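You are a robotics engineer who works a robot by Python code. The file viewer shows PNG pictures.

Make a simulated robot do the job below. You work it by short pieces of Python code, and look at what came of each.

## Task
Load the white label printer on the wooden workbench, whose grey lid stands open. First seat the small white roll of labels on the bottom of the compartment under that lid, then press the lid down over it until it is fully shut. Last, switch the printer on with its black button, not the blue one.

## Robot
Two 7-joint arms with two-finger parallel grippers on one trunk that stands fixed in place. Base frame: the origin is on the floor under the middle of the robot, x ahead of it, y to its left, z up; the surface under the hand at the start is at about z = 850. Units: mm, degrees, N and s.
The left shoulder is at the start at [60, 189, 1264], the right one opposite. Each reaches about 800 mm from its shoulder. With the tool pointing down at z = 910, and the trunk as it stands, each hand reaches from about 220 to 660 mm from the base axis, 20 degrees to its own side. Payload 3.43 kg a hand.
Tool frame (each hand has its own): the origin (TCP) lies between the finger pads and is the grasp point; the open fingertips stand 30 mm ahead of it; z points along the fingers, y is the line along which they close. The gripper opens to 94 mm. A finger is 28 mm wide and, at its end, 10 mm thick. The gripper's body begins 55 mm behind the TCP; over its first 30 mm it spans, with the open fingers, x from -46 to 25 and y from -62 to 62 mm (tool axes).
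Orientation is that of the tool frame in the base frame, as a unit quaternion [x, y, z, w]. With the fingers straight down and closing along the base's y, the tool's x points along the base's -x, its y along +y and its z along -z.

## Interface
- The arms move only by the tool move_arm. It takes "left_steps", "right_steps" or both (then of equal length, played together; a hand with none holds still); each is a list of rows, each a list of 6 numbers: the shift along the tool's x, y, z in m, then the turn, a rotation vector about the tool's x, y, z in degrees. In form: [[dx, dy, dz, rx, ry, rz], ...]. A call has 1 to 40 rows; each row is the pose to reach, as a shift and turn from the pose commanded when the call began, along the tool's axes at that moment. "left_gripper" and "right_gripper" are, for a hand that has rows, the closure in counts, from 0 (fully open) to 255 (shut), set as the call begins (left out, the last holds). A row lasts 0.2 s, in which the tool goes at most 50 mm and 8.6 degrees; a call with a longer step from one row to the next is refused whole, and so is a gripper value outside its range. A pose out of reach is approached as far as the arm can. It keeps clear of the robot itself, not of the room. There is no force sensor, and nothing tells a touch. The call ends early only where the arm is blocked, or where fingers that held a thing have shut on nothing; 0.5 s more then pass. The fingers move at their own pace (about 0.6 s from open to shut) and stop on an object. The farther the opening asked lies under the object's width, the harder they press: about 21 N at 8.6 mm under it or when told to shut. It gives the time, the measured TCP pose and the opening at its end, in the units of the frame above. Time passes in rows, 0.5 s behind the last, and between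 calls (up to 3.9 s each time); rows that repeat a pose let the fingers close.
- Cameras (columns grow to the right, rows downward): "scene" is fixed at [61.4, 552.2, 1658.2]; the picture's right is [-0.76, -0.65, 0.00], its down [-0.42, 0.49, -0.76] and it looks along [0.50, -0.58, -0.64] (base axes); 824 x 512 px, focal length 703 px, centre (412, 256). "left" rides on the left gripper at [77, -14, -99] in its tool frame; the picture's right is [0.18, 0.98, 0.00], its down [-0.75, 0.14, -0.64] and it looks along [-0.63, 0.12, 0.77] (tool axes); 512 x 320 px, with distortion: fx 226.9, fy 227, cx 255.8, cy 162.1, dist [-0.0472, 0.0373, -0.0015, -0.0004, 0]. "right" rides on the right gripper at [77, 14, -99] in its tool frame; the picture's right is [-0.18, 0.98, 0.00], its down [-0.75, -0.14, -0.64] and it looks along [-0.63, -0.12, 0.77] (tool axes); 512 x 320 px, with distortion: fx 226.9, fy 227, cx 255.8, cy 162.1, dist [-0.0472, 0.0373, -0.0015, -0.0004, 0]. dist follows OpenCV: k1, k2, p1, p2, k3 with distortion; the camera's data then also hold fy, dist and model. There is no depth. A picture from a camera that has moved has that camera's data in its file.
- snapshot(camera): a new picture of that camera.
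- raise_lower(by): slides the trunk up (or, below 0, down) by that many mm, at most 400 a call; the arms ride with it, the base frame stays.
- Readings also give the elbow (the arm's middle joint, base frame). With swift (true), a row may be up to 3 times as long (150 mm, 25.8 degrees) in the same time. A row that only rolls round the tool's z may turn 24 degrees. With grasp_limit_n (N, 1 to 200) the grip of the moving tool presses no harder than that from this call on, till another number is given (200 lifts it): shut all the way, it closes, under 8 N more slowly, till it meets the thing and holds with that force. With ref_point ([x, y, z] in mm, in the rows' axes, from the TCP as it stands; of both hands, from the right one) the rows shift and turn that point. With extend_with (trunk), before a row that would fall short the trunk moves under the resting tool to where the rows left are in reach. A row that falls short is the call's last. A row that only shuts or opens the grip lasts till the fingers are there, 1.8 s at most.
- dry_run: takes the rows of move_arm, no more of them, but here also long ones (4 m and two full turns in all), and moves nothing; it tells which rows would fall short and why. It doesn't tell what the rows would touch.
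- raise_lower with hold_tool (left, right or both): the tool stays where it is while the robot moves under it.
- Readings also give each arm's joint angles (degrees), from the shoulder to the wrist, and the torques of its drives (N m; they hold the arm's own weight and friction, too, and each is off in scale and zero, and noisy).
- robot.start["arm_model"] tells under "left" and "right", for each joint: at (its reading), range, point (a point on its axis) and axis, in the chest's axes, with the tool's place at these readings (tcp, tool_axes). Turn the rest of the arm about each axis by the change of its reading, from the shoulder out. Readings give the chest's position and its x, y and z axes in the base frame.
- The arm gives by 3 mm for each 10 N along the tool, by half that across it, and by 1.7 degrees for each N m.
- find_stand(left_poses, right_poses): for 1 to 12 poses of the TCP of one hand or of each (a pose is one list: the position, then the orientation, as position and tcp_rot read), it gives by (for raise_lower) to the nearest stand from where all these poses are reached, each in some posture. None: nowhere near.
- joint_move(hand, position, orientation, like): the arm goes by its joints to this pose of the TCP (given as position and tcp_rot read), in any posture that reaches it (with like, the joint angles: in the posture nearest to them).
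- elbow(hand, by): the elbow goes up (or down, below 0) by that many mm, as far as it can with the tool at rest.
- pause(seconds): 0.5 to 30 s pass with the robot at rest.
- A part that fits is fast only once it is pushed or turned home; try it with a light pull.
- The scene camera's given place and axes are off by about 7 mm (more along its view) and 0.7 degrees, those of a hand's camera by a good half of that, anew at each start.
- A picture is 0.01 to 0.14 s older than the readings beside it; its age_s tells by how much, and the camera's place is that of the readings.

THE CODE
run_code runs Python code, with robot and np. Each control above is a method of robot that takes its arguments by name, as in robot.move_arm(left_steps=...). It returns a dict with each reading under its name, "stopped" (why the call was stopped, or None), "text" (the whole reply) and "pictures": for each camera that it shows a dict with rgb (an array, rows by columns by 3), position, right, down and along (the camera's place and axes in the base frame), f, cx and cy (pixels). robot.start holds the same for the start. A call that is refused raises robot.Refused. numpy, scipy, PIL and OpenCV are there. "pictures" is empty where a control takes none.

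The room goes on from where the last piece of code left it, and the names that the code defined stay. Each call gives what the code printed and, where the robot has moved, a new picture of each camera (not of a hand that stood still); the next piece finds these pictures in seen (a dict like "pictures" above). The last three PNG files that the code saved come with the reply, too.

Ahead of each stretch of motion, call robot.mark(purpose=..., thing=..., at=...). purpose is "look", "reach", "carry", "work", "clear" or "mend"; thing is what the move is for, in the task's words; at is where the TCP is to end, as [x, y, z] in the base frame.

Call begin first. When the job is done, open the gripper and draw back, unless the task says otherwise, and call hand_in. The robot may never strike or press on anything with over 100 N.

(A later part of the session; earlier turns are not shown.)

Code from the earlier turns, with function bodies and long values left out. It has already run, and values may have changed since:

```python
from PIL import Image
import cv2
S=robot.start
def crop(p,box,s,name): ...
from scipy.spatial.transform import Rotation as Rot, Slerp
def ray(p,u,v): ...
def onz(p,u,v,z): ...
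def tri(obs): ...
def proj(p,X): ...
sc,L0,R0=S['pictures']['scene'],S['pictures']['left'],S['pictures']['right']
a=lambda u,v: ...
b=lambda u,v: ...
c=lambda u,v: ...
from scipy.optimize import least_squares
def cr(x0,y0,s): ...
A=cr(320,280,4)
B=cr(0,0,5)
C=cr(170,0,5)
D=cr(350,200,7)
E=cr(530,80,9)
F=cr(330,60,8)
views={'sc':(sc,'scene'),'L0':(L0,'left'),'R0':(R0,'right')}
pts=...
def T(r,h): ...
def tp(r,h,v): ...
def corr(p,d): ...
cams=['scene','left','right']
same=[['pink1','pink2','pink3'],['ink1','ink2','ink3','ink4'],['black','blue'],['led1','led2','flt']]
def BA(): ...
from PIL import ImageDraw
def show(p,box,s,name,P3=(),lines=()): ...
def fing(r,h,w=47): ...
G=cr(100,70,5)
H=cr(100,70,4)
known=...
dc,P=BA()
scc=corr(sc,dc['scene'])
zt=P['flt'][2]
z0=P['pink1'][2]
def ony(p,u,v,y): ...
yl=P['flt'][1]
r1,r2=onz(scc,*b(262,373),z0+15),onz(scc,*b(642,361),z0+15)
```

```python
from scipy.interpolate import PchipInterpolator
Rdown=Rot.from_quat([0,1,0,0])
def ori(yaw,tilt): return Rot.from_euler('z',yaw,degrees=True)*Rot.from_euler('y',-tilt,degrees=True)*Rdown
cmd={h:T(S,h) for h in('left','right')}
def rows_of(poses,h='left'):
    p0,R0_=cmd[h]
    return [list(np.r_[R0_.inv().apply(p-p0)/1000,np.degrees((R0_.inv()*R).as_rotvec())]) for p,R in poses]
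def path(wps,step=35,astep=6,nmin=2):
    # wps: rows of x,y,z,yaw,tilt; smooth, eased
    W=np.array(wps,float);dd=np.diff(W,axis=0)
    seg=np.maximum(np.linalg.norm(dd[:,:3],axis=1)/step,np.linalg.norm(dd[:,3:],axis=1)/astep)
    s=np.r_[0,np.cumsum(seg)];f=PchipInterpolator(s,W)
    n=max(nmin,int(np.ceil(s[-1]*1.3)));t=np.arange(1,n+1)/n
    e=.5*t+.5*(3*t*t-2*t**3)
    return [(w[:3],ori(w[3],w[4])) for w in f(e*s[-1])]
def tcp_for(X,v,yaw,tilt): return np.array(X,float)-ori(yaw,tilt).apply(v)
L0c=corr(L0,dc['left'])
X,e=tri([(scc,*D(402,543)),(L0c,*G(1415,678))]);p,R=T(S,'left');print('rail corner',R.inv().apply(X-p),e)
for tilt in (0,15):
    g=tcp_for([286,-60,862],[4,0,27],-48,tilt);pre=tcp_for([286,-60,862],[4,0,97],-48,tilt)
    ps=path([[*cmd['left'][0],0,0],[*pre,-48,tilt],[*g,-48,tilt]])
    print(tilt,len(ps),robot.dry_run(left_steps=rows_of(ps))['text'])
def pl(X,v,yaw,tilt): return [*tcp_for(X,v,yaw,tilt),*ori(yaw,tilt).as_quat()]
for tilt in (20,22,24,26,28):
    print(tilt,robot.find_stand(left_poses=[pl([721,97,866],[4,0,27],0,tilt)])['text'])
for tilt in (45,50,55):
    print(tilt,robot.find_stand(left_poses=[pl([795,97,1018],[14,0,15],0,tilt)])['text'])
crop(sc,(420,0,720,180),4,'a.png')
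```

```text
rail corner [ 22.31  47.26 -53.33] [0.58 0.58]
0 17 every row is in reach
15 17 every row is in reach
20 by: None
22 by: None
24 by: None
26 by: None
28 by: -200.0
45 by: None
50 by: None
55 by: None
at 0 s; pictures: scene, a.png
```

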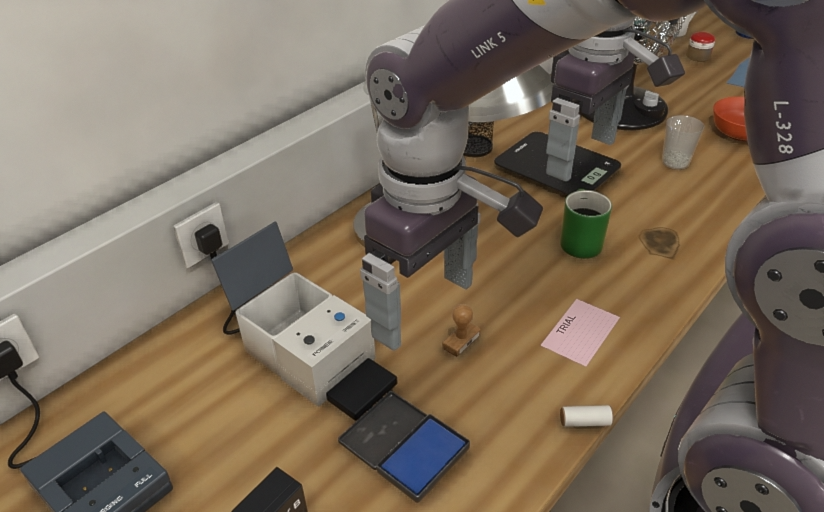

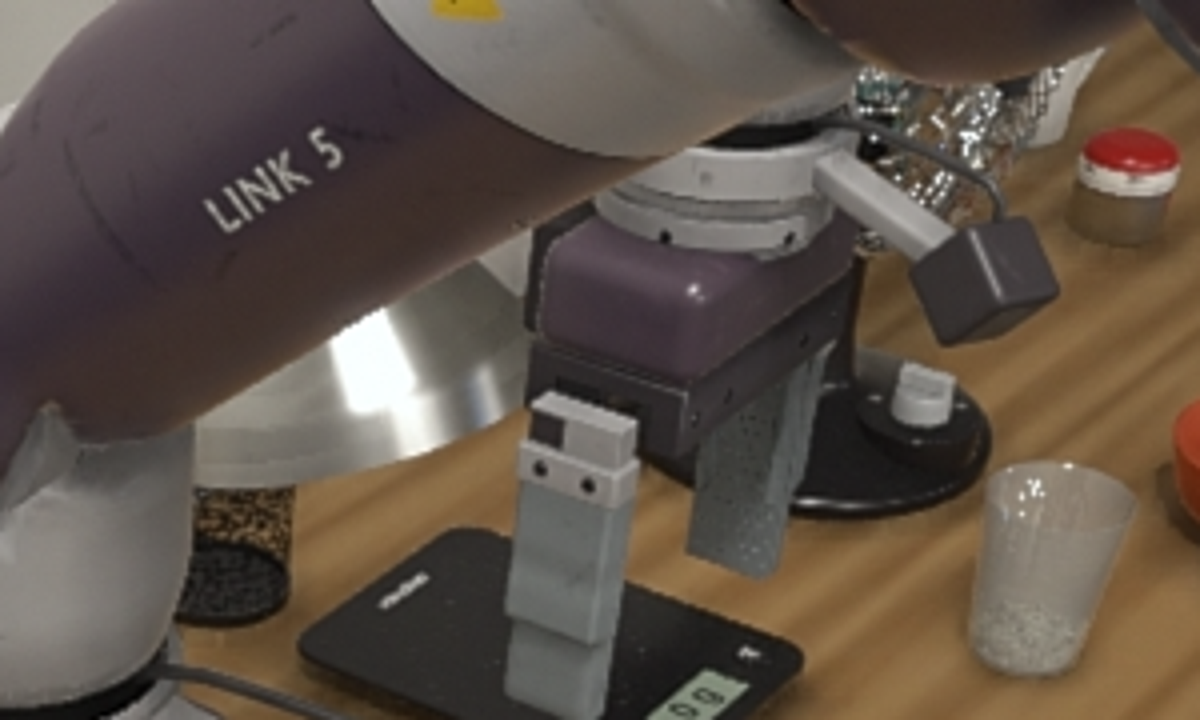

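```python
import time
t=time.time()
def dr(ps):
    return robot.dry_run(left_steps=rows_of(ps))
for dz in (150,200):
  for tilt in (20,22,25,28):
    g=tcp_for([721,97,866+dz],[4,0,27],0,tilt)
    r=dr([(g+[-60,0,100],ori(0,tilt)),(g,ori(0,tilt))]);print(dz,tilt,r['text'])
  for tilt in (45,50,55,60,65):
    g=tcp_for([795,97,1018+dz],[14,0,15],0,tilt)
    r=dr([(g+[-100,0,30],ori(0,tilt)),(g,ori(0,tilt))]);print(dz,'lid',tilt,r['text'])
print(r.keys(),time.time()-t)
```

```text
150 20 every row is in reach
150 22 every row is in reach
150 25 every row is in reach
150 28 every row is in reach
150 lid 45 left hand would fall short: row 2 (row 2: the arm is stretched; short by 5.0 mm and 0.0 degrees; the last pose is in reach with the trunk moved by 50.0 mm; with extend_with the robot looks for a place from which the rows are in reach)
150 lid 50 every row is in reach
150 lid 55 every row is in reach
150 lid 60 every row is in reach
150 lid 65 every row is in reach
200 20 left hand would fall short: row 2 (row 2: joint 6 at its end (1 is at the shoulder); short by 10.0 mm and 0.0 degrees; the last pose is in reach with the trunk moved by 50.0 mm; with extend_with the robot looks for a place from which the rows are in reach)
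200 22 every row is in reach
200 25 every row is in reach
200 28 every row is in reach
200 lid 45 left hand would fall short: row 2 (row 2: the arm is stretched; short by 15.0 mm and 0.0 degrees; the last pose is in reach with the trunk moved by 100.0 mm; with extend_with the robot looks for a place from which the rows are in reach)
200 lid 50 every row is in reach
200 lid 55 every row is in reach
200 lid 60 every row is in reach
200 lid 65 every row is in reach
dict_keys(['stopped', 'text', 'every row is in reach', 'pictures']) 2.495208978652954
at 0 s; pictures: scene
```

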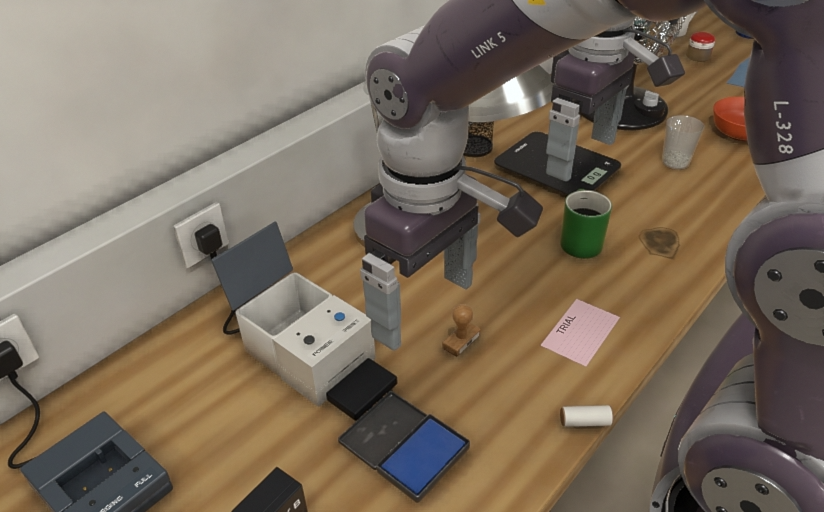

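```python
cur=[*cmd['left'][0],0,0]
def brief(r):
    print('stopped',r['stopped'])
    for k in('time_s','left_position','left_tcp_rot','left_width','left_joint angles','left_joint torques','left_elbow','right_position','chest position'): print(k,r.get(k))
    p,R=T(r,'left');print('err',p-cmd['left'][0],np.degrees((R*cmd['left'][1].inv()).as_rotvec()))
def go(wps,grip=None,step=35,astep=6,right_to=None,nmin=2,**kw):
    global cur
    ps=path([cur]+list(wps),step,astep,nmin)
    if grip is not None: kw['left_gripper']=grip
    if right_to is not None:
        n=len(ps);t=np.clip(np.arange(1,n+1)/(n*.7),0,1);e=3*t*t-2*t**3;p0,Rr=cmd['right']
        rp=[(p0+(np.array(right_to)-p0)*k,Rr) for k in e];kw['right_steps']=rows_of(rp,'right')
    r=robot.move_arm(left_steps=rows_of(ps),**kw)
    cmd['left']=ps[-1];cur=list(wps[-1])
    if right_to is not None: cmd['right']=rp[-1]
    brief(r);return r
pre=tcp_for([286,-60,862],[4,0,87],-48,12)
robot.mark(purpose='reach',thing='small white roll of labels',at=list(tcp_for([286,-60,862],[4,0,27],-48,12)))
r1=go([[*pre,-48,12]],grip=0,right_to=[340,-250,1229])
print(r1['text'],r1['pictures'].keys())
```

```text
stopped None
time_s 3.9
left_position [276.2, -50.0, 947.3]
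left_tcp_rot [0.405, 0.908, -0.042, 0.096]
left_width 94.1
left_joint angles [-48.0, 9.0, 72.8, 85.9, -25.0, 0.3, 24.9]
left_joint torques [0.42, -9.64, -8.59, -1.74, -0.01, -0.21, -0.02]
left_elbow [184.9, 47.4, 1403.8]
right_position [340.1, -250.9, 1230.0]
chest position [0.8, -0.8, 1260.2]
err [-0.31 -0.53 -0.63] [ 0.03 -0.09 -0.07]
time_s: 3.9
left_position: [276.2, -50.0, 947.3]
left_tcp_rot: [0.405, 0.908, -0.042, 0.096]
left_width: 94.1
left_joint angles: [-48.0, 9.0, 72.8, 85.9, -25.0, 0.3, 24.9]
left_joint torques: [0.42, -9.64, -8.59, -1.74, -0.01, -0.21, -0.02]
left_elbow: [184.9, 47.4, 1403.8]
right_position: [340.1, -250.9, 1230.0]
right_tcp_rot: [0.0, 1.0, 0.0, -0.001]
right_width: 93.9
right_joint angles: [12.4, 3.2, -0.4, 125.3, 0.0, 51.9, -12.4]
right_joint torques: [-0.1, -6.13, -5.67, -4.37, -0.09, 0.06, -0.04]
right_elbow: [109.9, -200.2, 1577.3]
left joints allow a turn about the tool's z of: [330.0, -330.0]
right joints allow a turn about the tool's z of: [180.0, -160.0]
trunk travel left (down, up): [-836.0, 154.0]
chest position: [0.8, -0.8, 1260.2]
chest axes: [[1.0, 0.0, -0.0008], [0.0, 1.0, 0.0009], [0.0008, -0.0009, 1.0]] dict_keys([])
at 4 s; pictures: scene, right, left
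```

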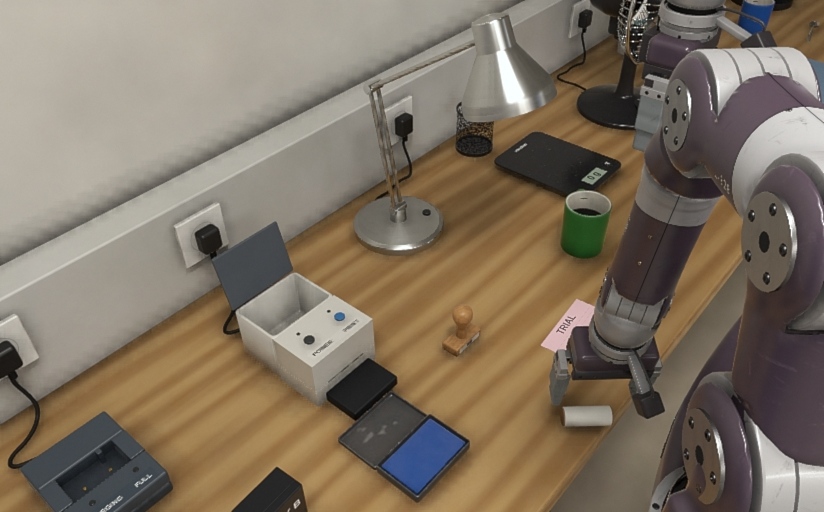

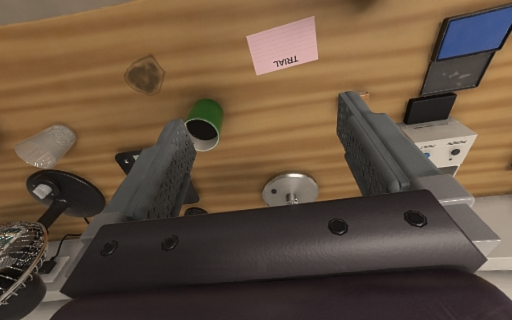

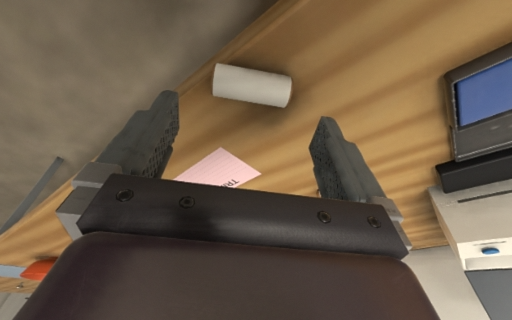

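```python
L1,R1,sc1=seen['left'],seen['right'],seen['scene']
crop(L1,(170,40,330,200),7,'a.png')
crop(L1,(400,30,512,300),4,'b.png')
crop(R1,(240,0,512,180),5,'c.png')
```

```text
at 4 s; pictures: a.png, b.png, c.png
```

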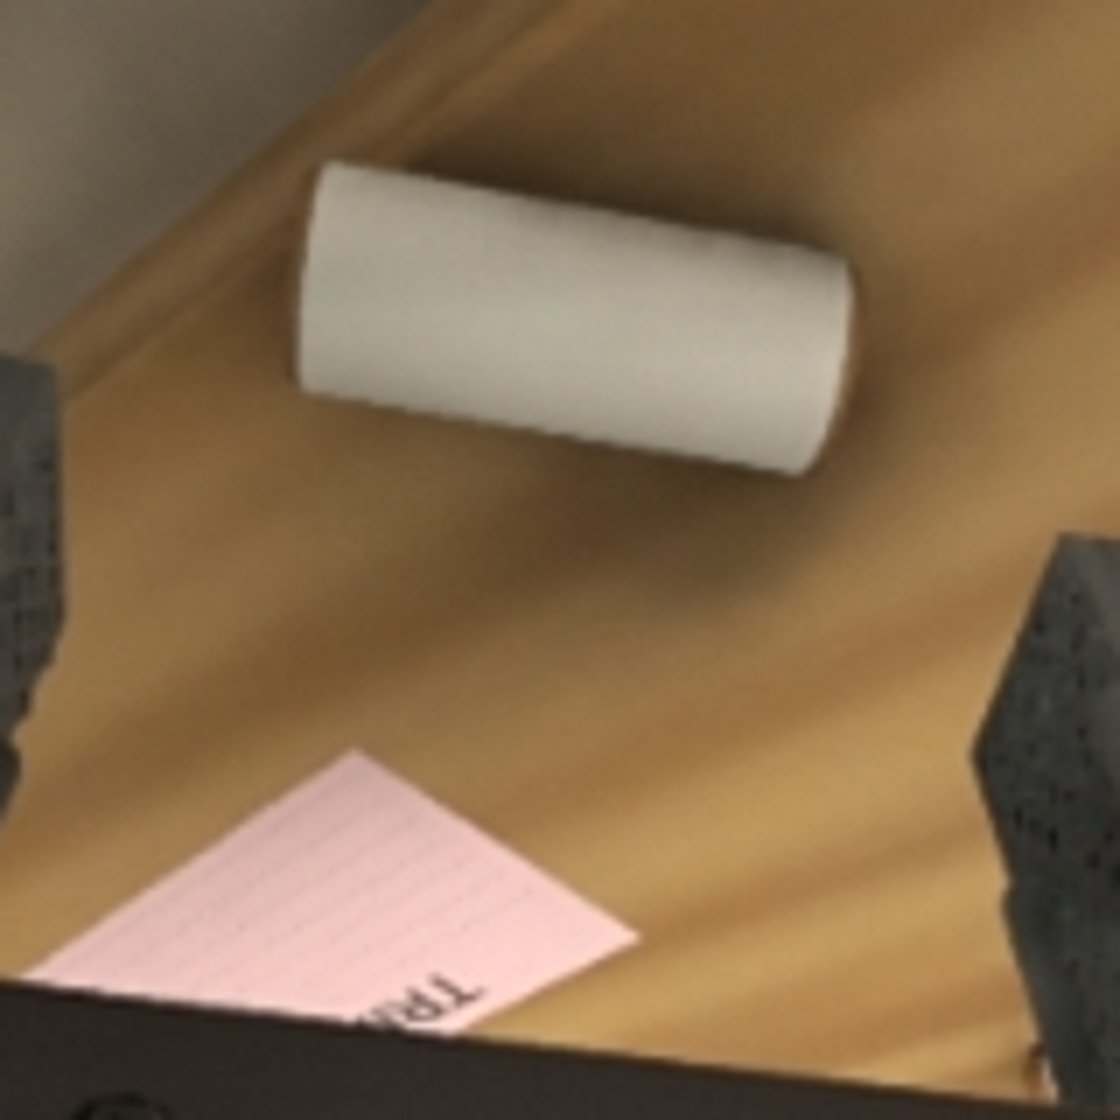

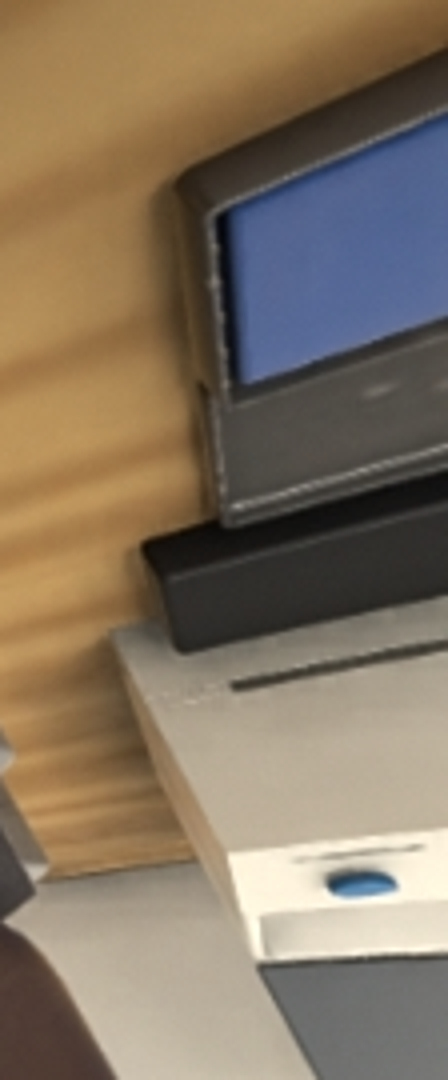

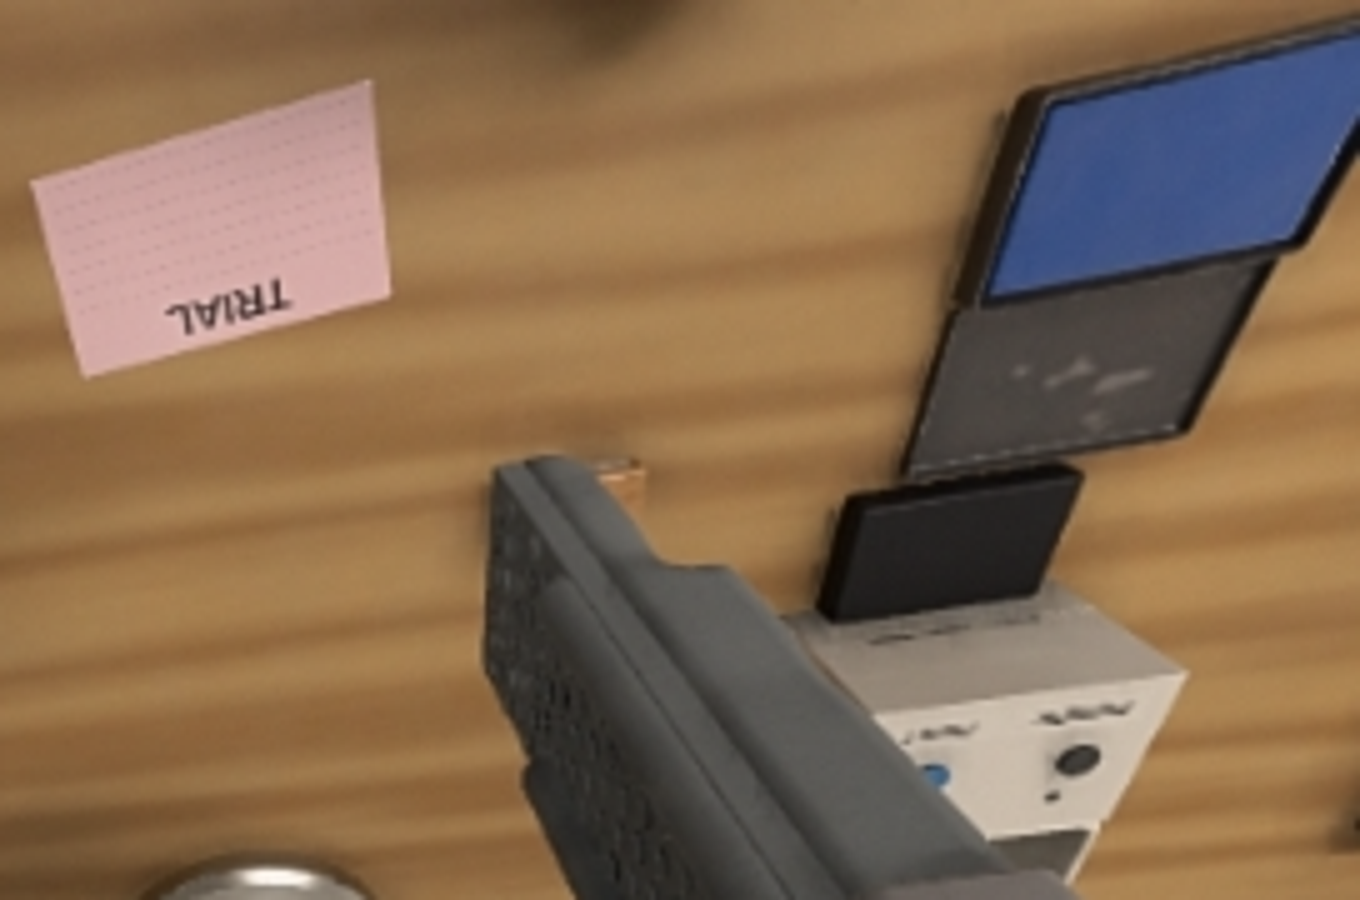

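```python
views['L1']=(L1,'left');views['R1']=(R1,'right')
I=cr(170,40,7);J=cr(400,30,4);K=cr(240,0,5)
pts['pink4']=[('sc',A(1066,347)),('L1',I(354,746)),('R1',K(372,79))];same[0].append('pink4')
pts['pink1']+=[('L1',I(643,937)),('R1',K(391,296))]
pts['pink2']+=[('R1',K(84,379))];pts['pink3']+=[('R1',K(30,182))]
pts['ink1']+=[('L1',J(242,387)),('R1',K(990,299))];pts['ink4']+=[('L1',J(234,211)),('R1',K(1049,106))];pts['ink2']+=[('R1',K(1296,236))]
pts['spot']+=[('L1',J(378,390)),('R1',K(1021,371))]
pts['black']+=[('R1',K(1079,759))];pts['blue']+=[('L1',J(363,887))];pts['led1']+=[('R1',K(1052,796))];pts['flt']+=[('R1',K(1188,672))]
pts['frt']=[('sc',a(905,598)),('L1',J(228,852))];same[3].append('frt')
dc,P=BA()
scc=corr(sc,dc['scene']);L1c=corr(L1,dc['left'])
z0=np.mean([P[n][2] for n in same[0]]);print('z0',z0)
def sil(p,x):
    c0=x[:3];ax=np.array([np.cos(x[3]),np.sin(x[3]),0]);r=x[4];h=x[5]/2
    v=p['position']-c0;v=v-ax*(v@ax);d=np.linalg.norm(v);v/=d;w=np.cross(ax,v);k=r/d
    return proj(p,np.array([c0+s*h*ax+r*(k*v+t*np.sqrt(1-k*k)*w) for s in(-1,1) for t in(-1,1)]))
ob=[(L1c,np.array([I(324,160),I(300,390),I(848,257),I(803,476)])),(scc,np.array([b(258,294),b(275,452),b(630,280),b(648,443)]))]
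def f(x):
    r=[]
    for p,o in ob:
        q=sil(p,x)
        for u in o: r+=list(q[np.argmin(np.linalg.norm(q-u,axis=1))]-u)
    return r
s=least_squares(f,[286,-60,862,np.radians(42),14,65]);print(s.x,np.degrees(s.x[3]),s.fun)
roll=s.x
p,R=T(r1,'left');print('in tool',R.inv().apply(roll[:3]-p))
```

```text
cost 36.33730907701495 96 {'scene': array([ 2.82,  1.49, 13.9 ,  0.58, -0.69,  0.73]), 'left': array([ 4.26,  4.27, -5.58, -0.4 ,  0.3 ,  0.39]), 'right': array([-3.73, -0.21,  6.96,  0.05,  0.03, -0.7 ])}
black [627.56 128.57 938.45] [1.46 1.06 1.41]
blue [627.71  68.93 938.46] [1.54 1.06 1.39]
led1 [651.43 128.32 933.54] [1.57 1.12 1.4 ]
led2 [652.08  67.98 933.26] [1.74 1.28 1.44]
flt [590.76 158.06 933.32] [1.34 0.95 1.36]
stamp [510.22 -70.44 910.66] [1.34 1.1  1.79]
pink1 [ 414.4  -144.42  848.96] [1.07 1.   1.26]
pink2 [ 425.78 -271.04  848.92] [1.27 1.31 1.34]
pink3 [ 350.09 -277.98  848.76] [1.11 1.27 1.34]
ink1 [450.25  79.49 862.51] [1.12 0.79 1.35]
ink2 [450.17 178.65 862.71] [1.17 0.88 1.43]
ink3 [388.75 178.8  862.59] [1.11 0.88 1.45]
ink4 [388.75  79.72 862.68] [1.01 0.72 1.34]
spot [487.09 110.01 851.83] [1.24 0.86 1.45]
pink4 [ 338.83 -151.15  848.73] [0.93 1.   1.25]
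frt [592.71  40.14 932.75] [1.59 1.04 1.35]
z0 848.8434680466002
[288.24 -60.15 863.56   0.73  13.34  63.8 ] 41.893459748476566 [ 0.03  0.03 -0.05  0.22 -0.09 -0.06  0.1  -0.1   0.31 -0.15 -0.33  0.11  0.26  0.3  -0.21 -0.09]
in tool [ 2.2   2.05 85.15]
at 4 s; pictures: none, as the robot has not moved
```

```python
g=tcp_for([288.2,-60.2,863],[4,0,26.5],-48.1,12)
robot.mark(purpose='reach',thing='small white roll of labels',at=list(g))
r2=go([[*g,-48.1,12]],grip=35,step=20)
r3=robot.move_arm(left_steps=[[0]*6],left_gripper=255,grasp_limit_n=15);brief(r3)
```

```text
stopped None
time_s 5.2
left_position [288.2, -60.3, 888.9]
left_tcp_rot [0.405, 0.908, -0.041, 0.096]
left_width 81.0
left_joint angles [-47.5, 19.6, 80.2, 68.2, -24.9, 0.0, 24.3]
left_joint torques [0.04, -10.67, -8.02, -2.12, 0.05, -0.16, 0.02]
left_elbow [198.1, 36.3, 1346.4]
right_position [340.3, -251.0, 1229.9]
chest position [1.0, -0.9, 1260.2]
err [ 1.07 -1.29 -0.85] [ 0.14 -0.13  0.04]
stopped None
time_s 6.3
left_position [287.9, -59.9, 889.3]
left_tcp_rot [0.405, 0.908, -0.042, 0.097]
left_width 62.7
left_joint angles [-47.5, 19.1, 81.0, 67.9, -24.9, -0.1, 24.3]
left_joint torques [0.37, -9.55, -6.82, -1.61, 0.0, -0.02, -0.04]
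left_elbow [198.2, 40.5, 1346.9]
right_position [340.1, -250.9, 1229.9]
chest position [0.8, -0.8, 1260.2]
err [ 0.77 -0.89 -0.45] [-0.01 -0.19  0.04]
at 6 s; pictures: scene, left
```

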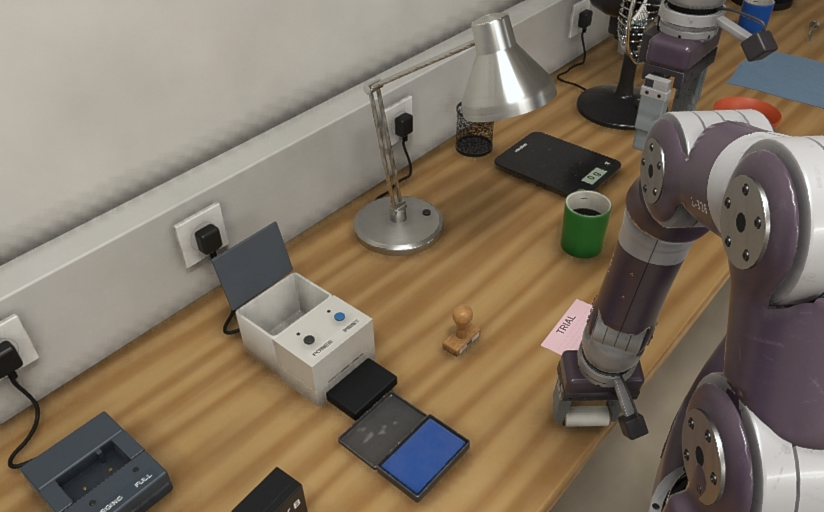

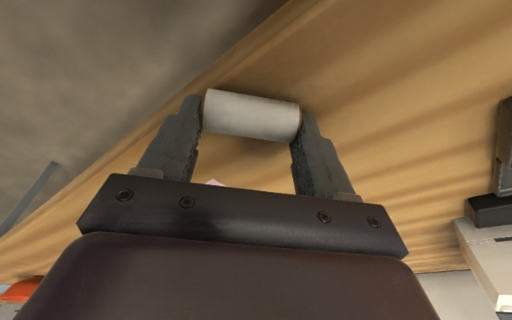

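```python
L2=seen['left'];L2c=corr(L2,dc['left']);L0c=corr(L0,dc['left']);R0c=corr(R0,dc['right'])
print('lamp base',tri([(scc,399,208),(R0c,249.5,194),(L0c,68,177)]),'elbow',tri([(scc,374,88),(L0c,5,268)]))
for y in(-100,-150,-200,-250):print(ony(scc,508,95,y))
print(sil(L2c,roll))
crop(L2,(170,70,340,190),7,'a.png')
hv=np.array([4,0,26.5])
w1=[*(np.array(cur[:3])+[6,4,60]),-45,13]
w2=[*tcp_for([480,40,1050],hv,-20,18),-20,18]
w3=[*tcp_for([708,98.5,1090],hv,0,22),0,22]
ps=path([cur,w1,w2,w3]);print(len(ps),robot.dry_run(left_steps=rows_of(ps))['text'])
```

```text
lamp base (array([ 773.45, -225.88,  904.36]), array([4.43, 2.89, 6.69])) elbow (array([ 832.41, -236.14, 1113.65]), array([0.63, 0.63]))
[ 478.49 -100.   1266.  ]
[ 510.59 -150.   1236.29]
[ 542.7  -200.   1206.58]
[ 574.81 -250.   1176.87]
[[201.62  90.88]
 [196.96 133.26]
 [299.79 107.34]
 [292.59 147.08]]
21 every row is in reach
at 6 s; pictures: scene, a.png
```

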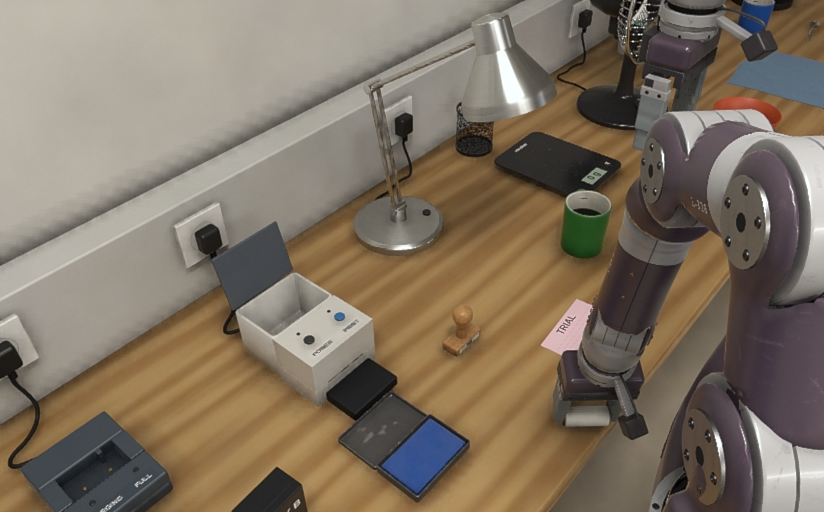

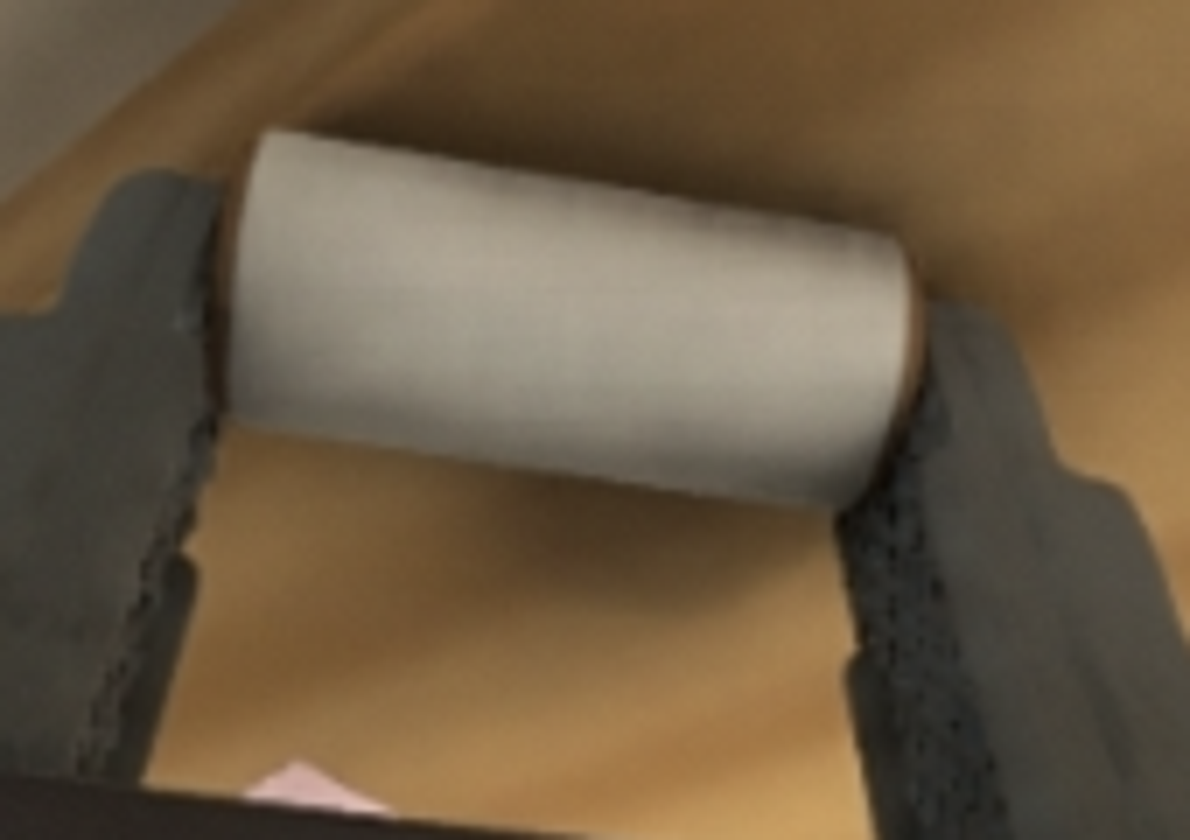

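```python
sc2=corr(seen['scene'],dc['scene'])
def circ(c0,ax,r): 
    u=np.cross(ax,[0,0,1.]) if abs(ax[2])<.9 else np.array([1.,0,0]);u/=np.linalg.norm(u);w=np.cross(ax,u)
    return [c0+r*(np.cos(t)*u+np.sin(t)*w) for t in np.linspace(0,2*np.pi,30)]
ax=np.array([np.cos(roll[3]),np.sin(roll[3]),0]);cl=[circ(roll[:3]+s*ax*roll[5]/2,ax,roll[4]) for s in(-1,1)]
show(sc2,(530,370,650,460),9,'a.png',lines=fing(r3,'left',31.4)+cl)
L2=robot.snapshot(camera='left')['pictures']['left'];L2c=corr(L2,dc['left'])
show(L2c,(170,70,340,190),7,'b.png',lines=fing(r3,'left',31.4)+cl,P3=[P['pink4']])
show(L1c,(170,40,340,160),7,'c.png',lines=cl)
```

```text
at 6 s; pictures: a.png, b.png, c.png
```

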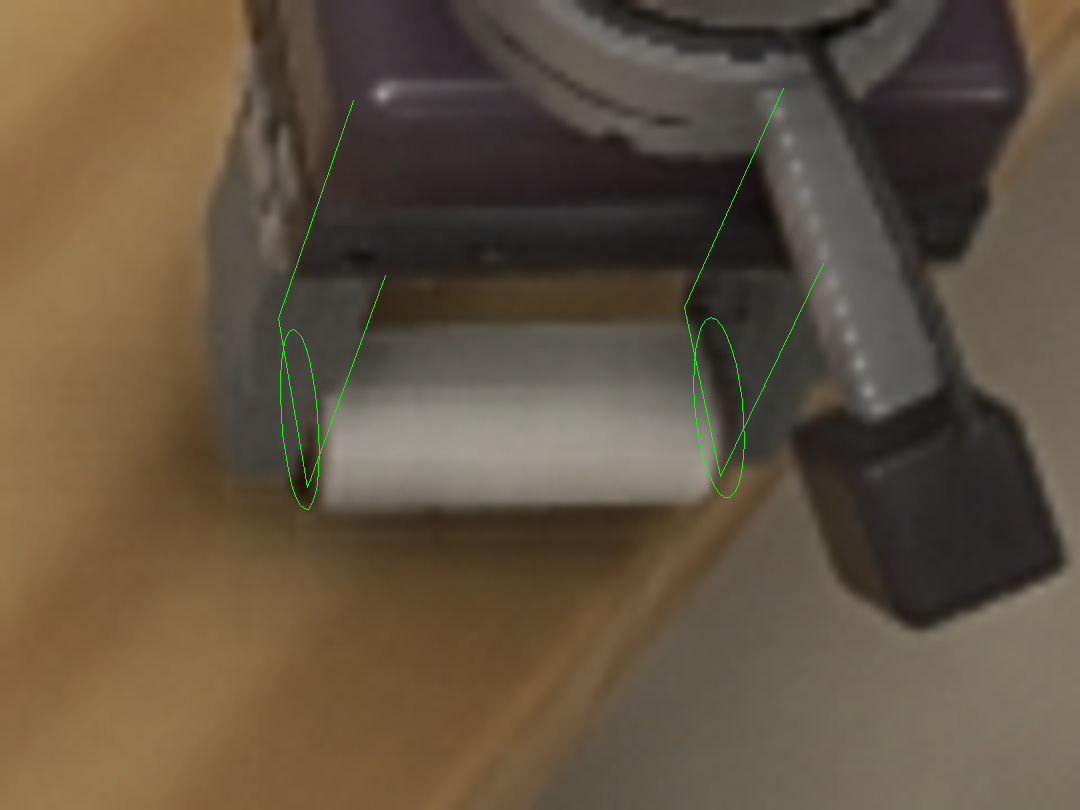

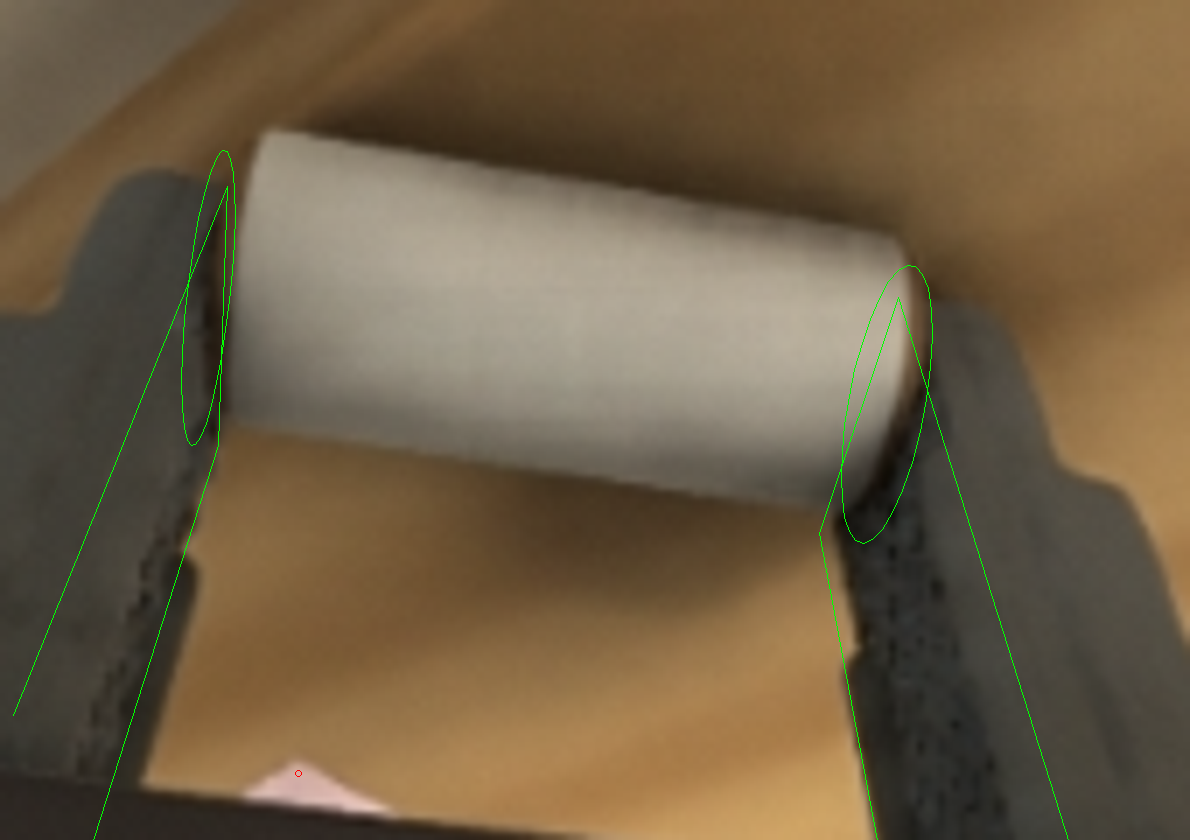

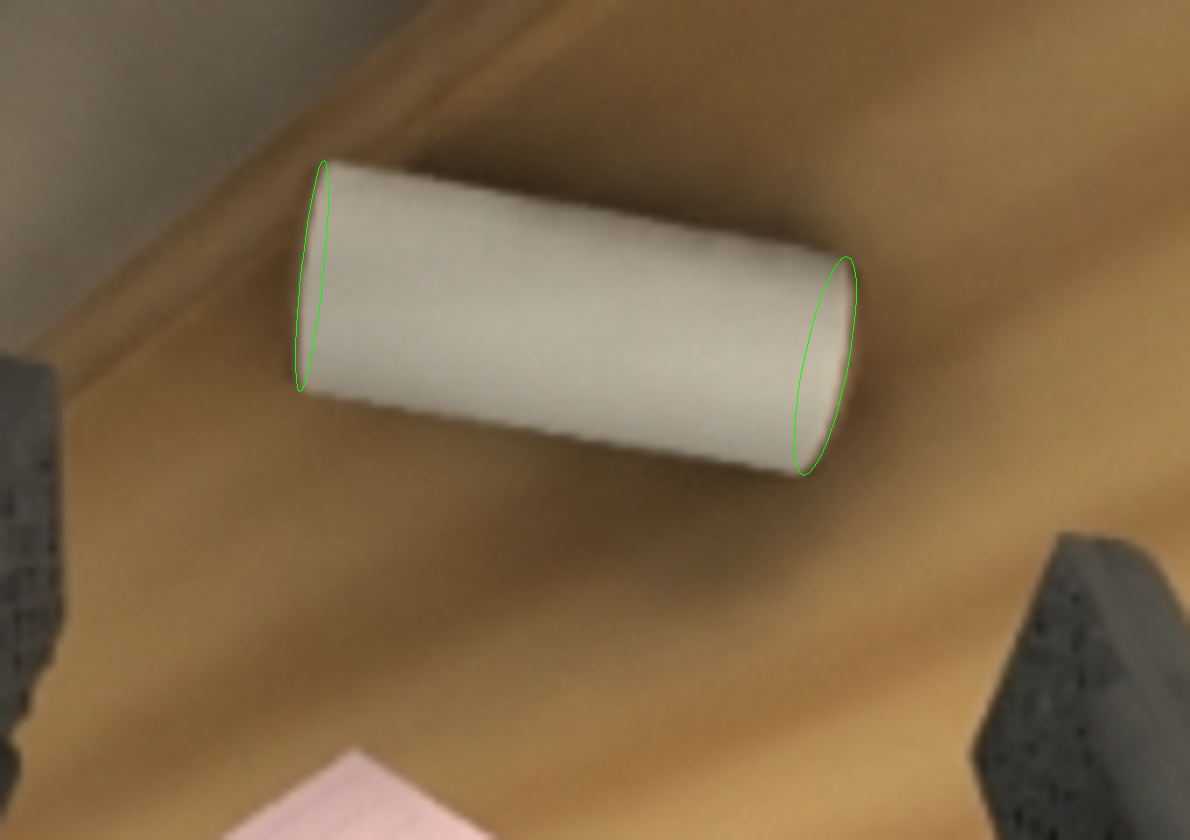

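```python
def white(p,box,seed):
    im=p['rgb'][box[1]:box[3],box[0]:box[2]].astype(float)
    im=cv2.resize(im,None,fx=8,fy=8,interpolation=cv2.INTER_CUBIC)
    m=((im[...,2]/im[...,0]>.72)&(im[...,2]>72)).astype(np.uint8)
    m=cv2.morphologyEx(m,cv2.MORPH_OPEN,np.ones((9,9),np.uint8))
    n,l=cv2.connectedComponents(m);k=l[(seed[1]-box[1])*8,(seed[0]-box[0])*8]
    q=np.argwhere(l==k)[:,::-1].astype(np.float32)/8+box[:2]
    return cv2.minAreaRect(q.astype(np.float32))
print(white(L1,(190,50,320,130),(250,85)),white(L2,(190,70,320,160),(250,110)))
print(white(sc,(545,395,625,435),(587,418)),white(sc1,(545,395,625,435),(587,418)),white(sc2,(545,395,625,435),(587,420)))
for p in(sc,sc2): print(p['rgb'][423,558:618,2])
print(L2['rgb'][108,194:212].tolist());print(L2['rgb'][120,292:308].tolist())
```

```text
((251.67950439453125, 85.85650634765625), (78.6536865234375, 32.8366584777832), 10.304847717285156) ((250.96115112304688, 116.67060852050781), (96.76934051513672, 41.73678970336914), 9.462322235107422)
((588.1349487304688, 415.9552001953125), (20.43256950378418, 49.44104766845703), 88.79817199707031) ((587.9259643554688, 415.8853759765625), (20.202224731445312, 49.620811462402344), 89.15332794189453) ((587.7736206054688, 416.2113952636719), (19.770408630371094, 44.34522247314453), 88.92716979980469)
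[ 57  59  61  39  21  32  58 120 138 133 132 134 133 133 133 138 139 139 142 143 142 145 147 146 146 145 145 145 145 145 143 144 145 143 143 143 142
 141 142 143 144 145 146 146 147 148 150 149 150 150 151 150 151 135  69  60  57  54  62  71]
[ 49  48  50  48  26   7  20  56 108 125 121 121 122 121 120 121 119 119 120 119 122 121 125 125 125 124 126 128 128 127 125 125 125 124 123 123 121
 121 122 122 121 123 122 124 124 123 124 124 125 129 126  65  54  65  65  59  52  48  60  76]
[[66, 64, 57], [64, 63, 56], [64, 62, 56], [55, 52, 47], [43, 40, 34], [40, 35, 27], [47, 37, 26], [66, 51, 36], [72, 57, 41], [93, 82, 68], [130, 121, 108], [140, 131, 118], [142, 134, 119], [142, 134, 120], [147, 138, 124], [147, 139, 123], [148, 142, 126], [149, 142, 126]]
[[186, 175, 157], [186, 175, 157], [184, 173, 155], [184, 174, 156], [186, 176, 157], [188, 178, 158], [180, 167, 144], [138, 118, 94], [106, 83, 58], [92, 71, 50], [57, 43, 29], [67, 59, 49], [70, 64, 55], [71, 65, 57], [70, 64, 56], [67, 61, 54]]
at 6 s; pictures: none, as the robot has not moved
```

```python
robot.mark(purpose='carry',thing='small white roll of labels',at=list(tcp_for([720,98.5,867],hv,0,22)))
r4=go([w1,w2,w3])
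```

```text
stopped None
time_s 11.6
left_position [700.6, 99.4, 1117.1]
left_tcp_rot [-0.002, 0.981, 0.0, 0.192]
left_width 61.1
left_joint angles [-9.0, 70.7, -13.1, 52.8, -4.7, 47.6, 11.7]
left_joint torques [0.5, -19.45, -11.72, -5.3, -0.03, -0.39, -0.04]
left_elbow [360.4, 141.7, 1372.3]
right_position [339.9, -251.1, 1229.8]
chest position [2.7, -0.5, 1262.5]
err [-1.18  0.9   1.03] [-0.04 -0.15  0.23]
at 12 s; pictures: scene, left
```

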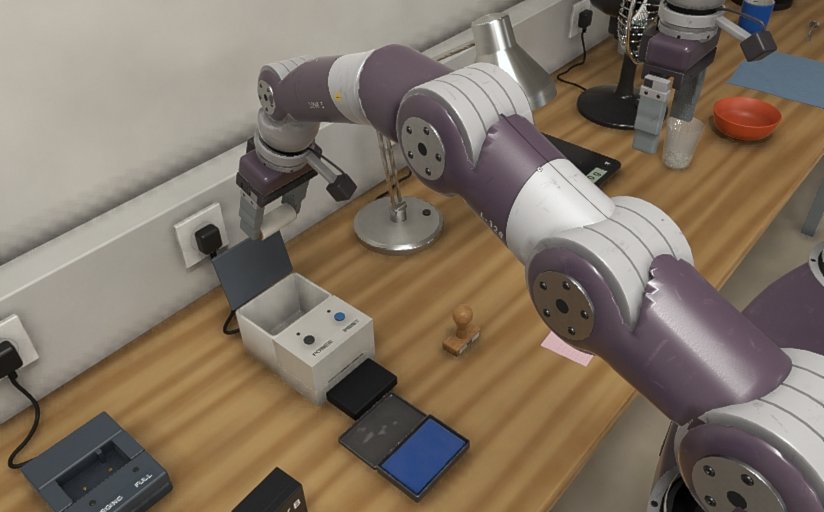

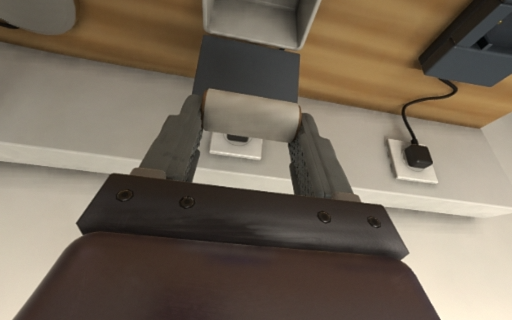

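```python
L3=seen['left'];sc3=seen['scene']
crop(L3,(180,0,340,160),8,'a.png')
show(corr(sc3,dc['scene']),(200,140,370,330),6,'b.png',lines=fing(r4,'left',31))
```

```text
at 12 s; pictures: a.png, b.png
```

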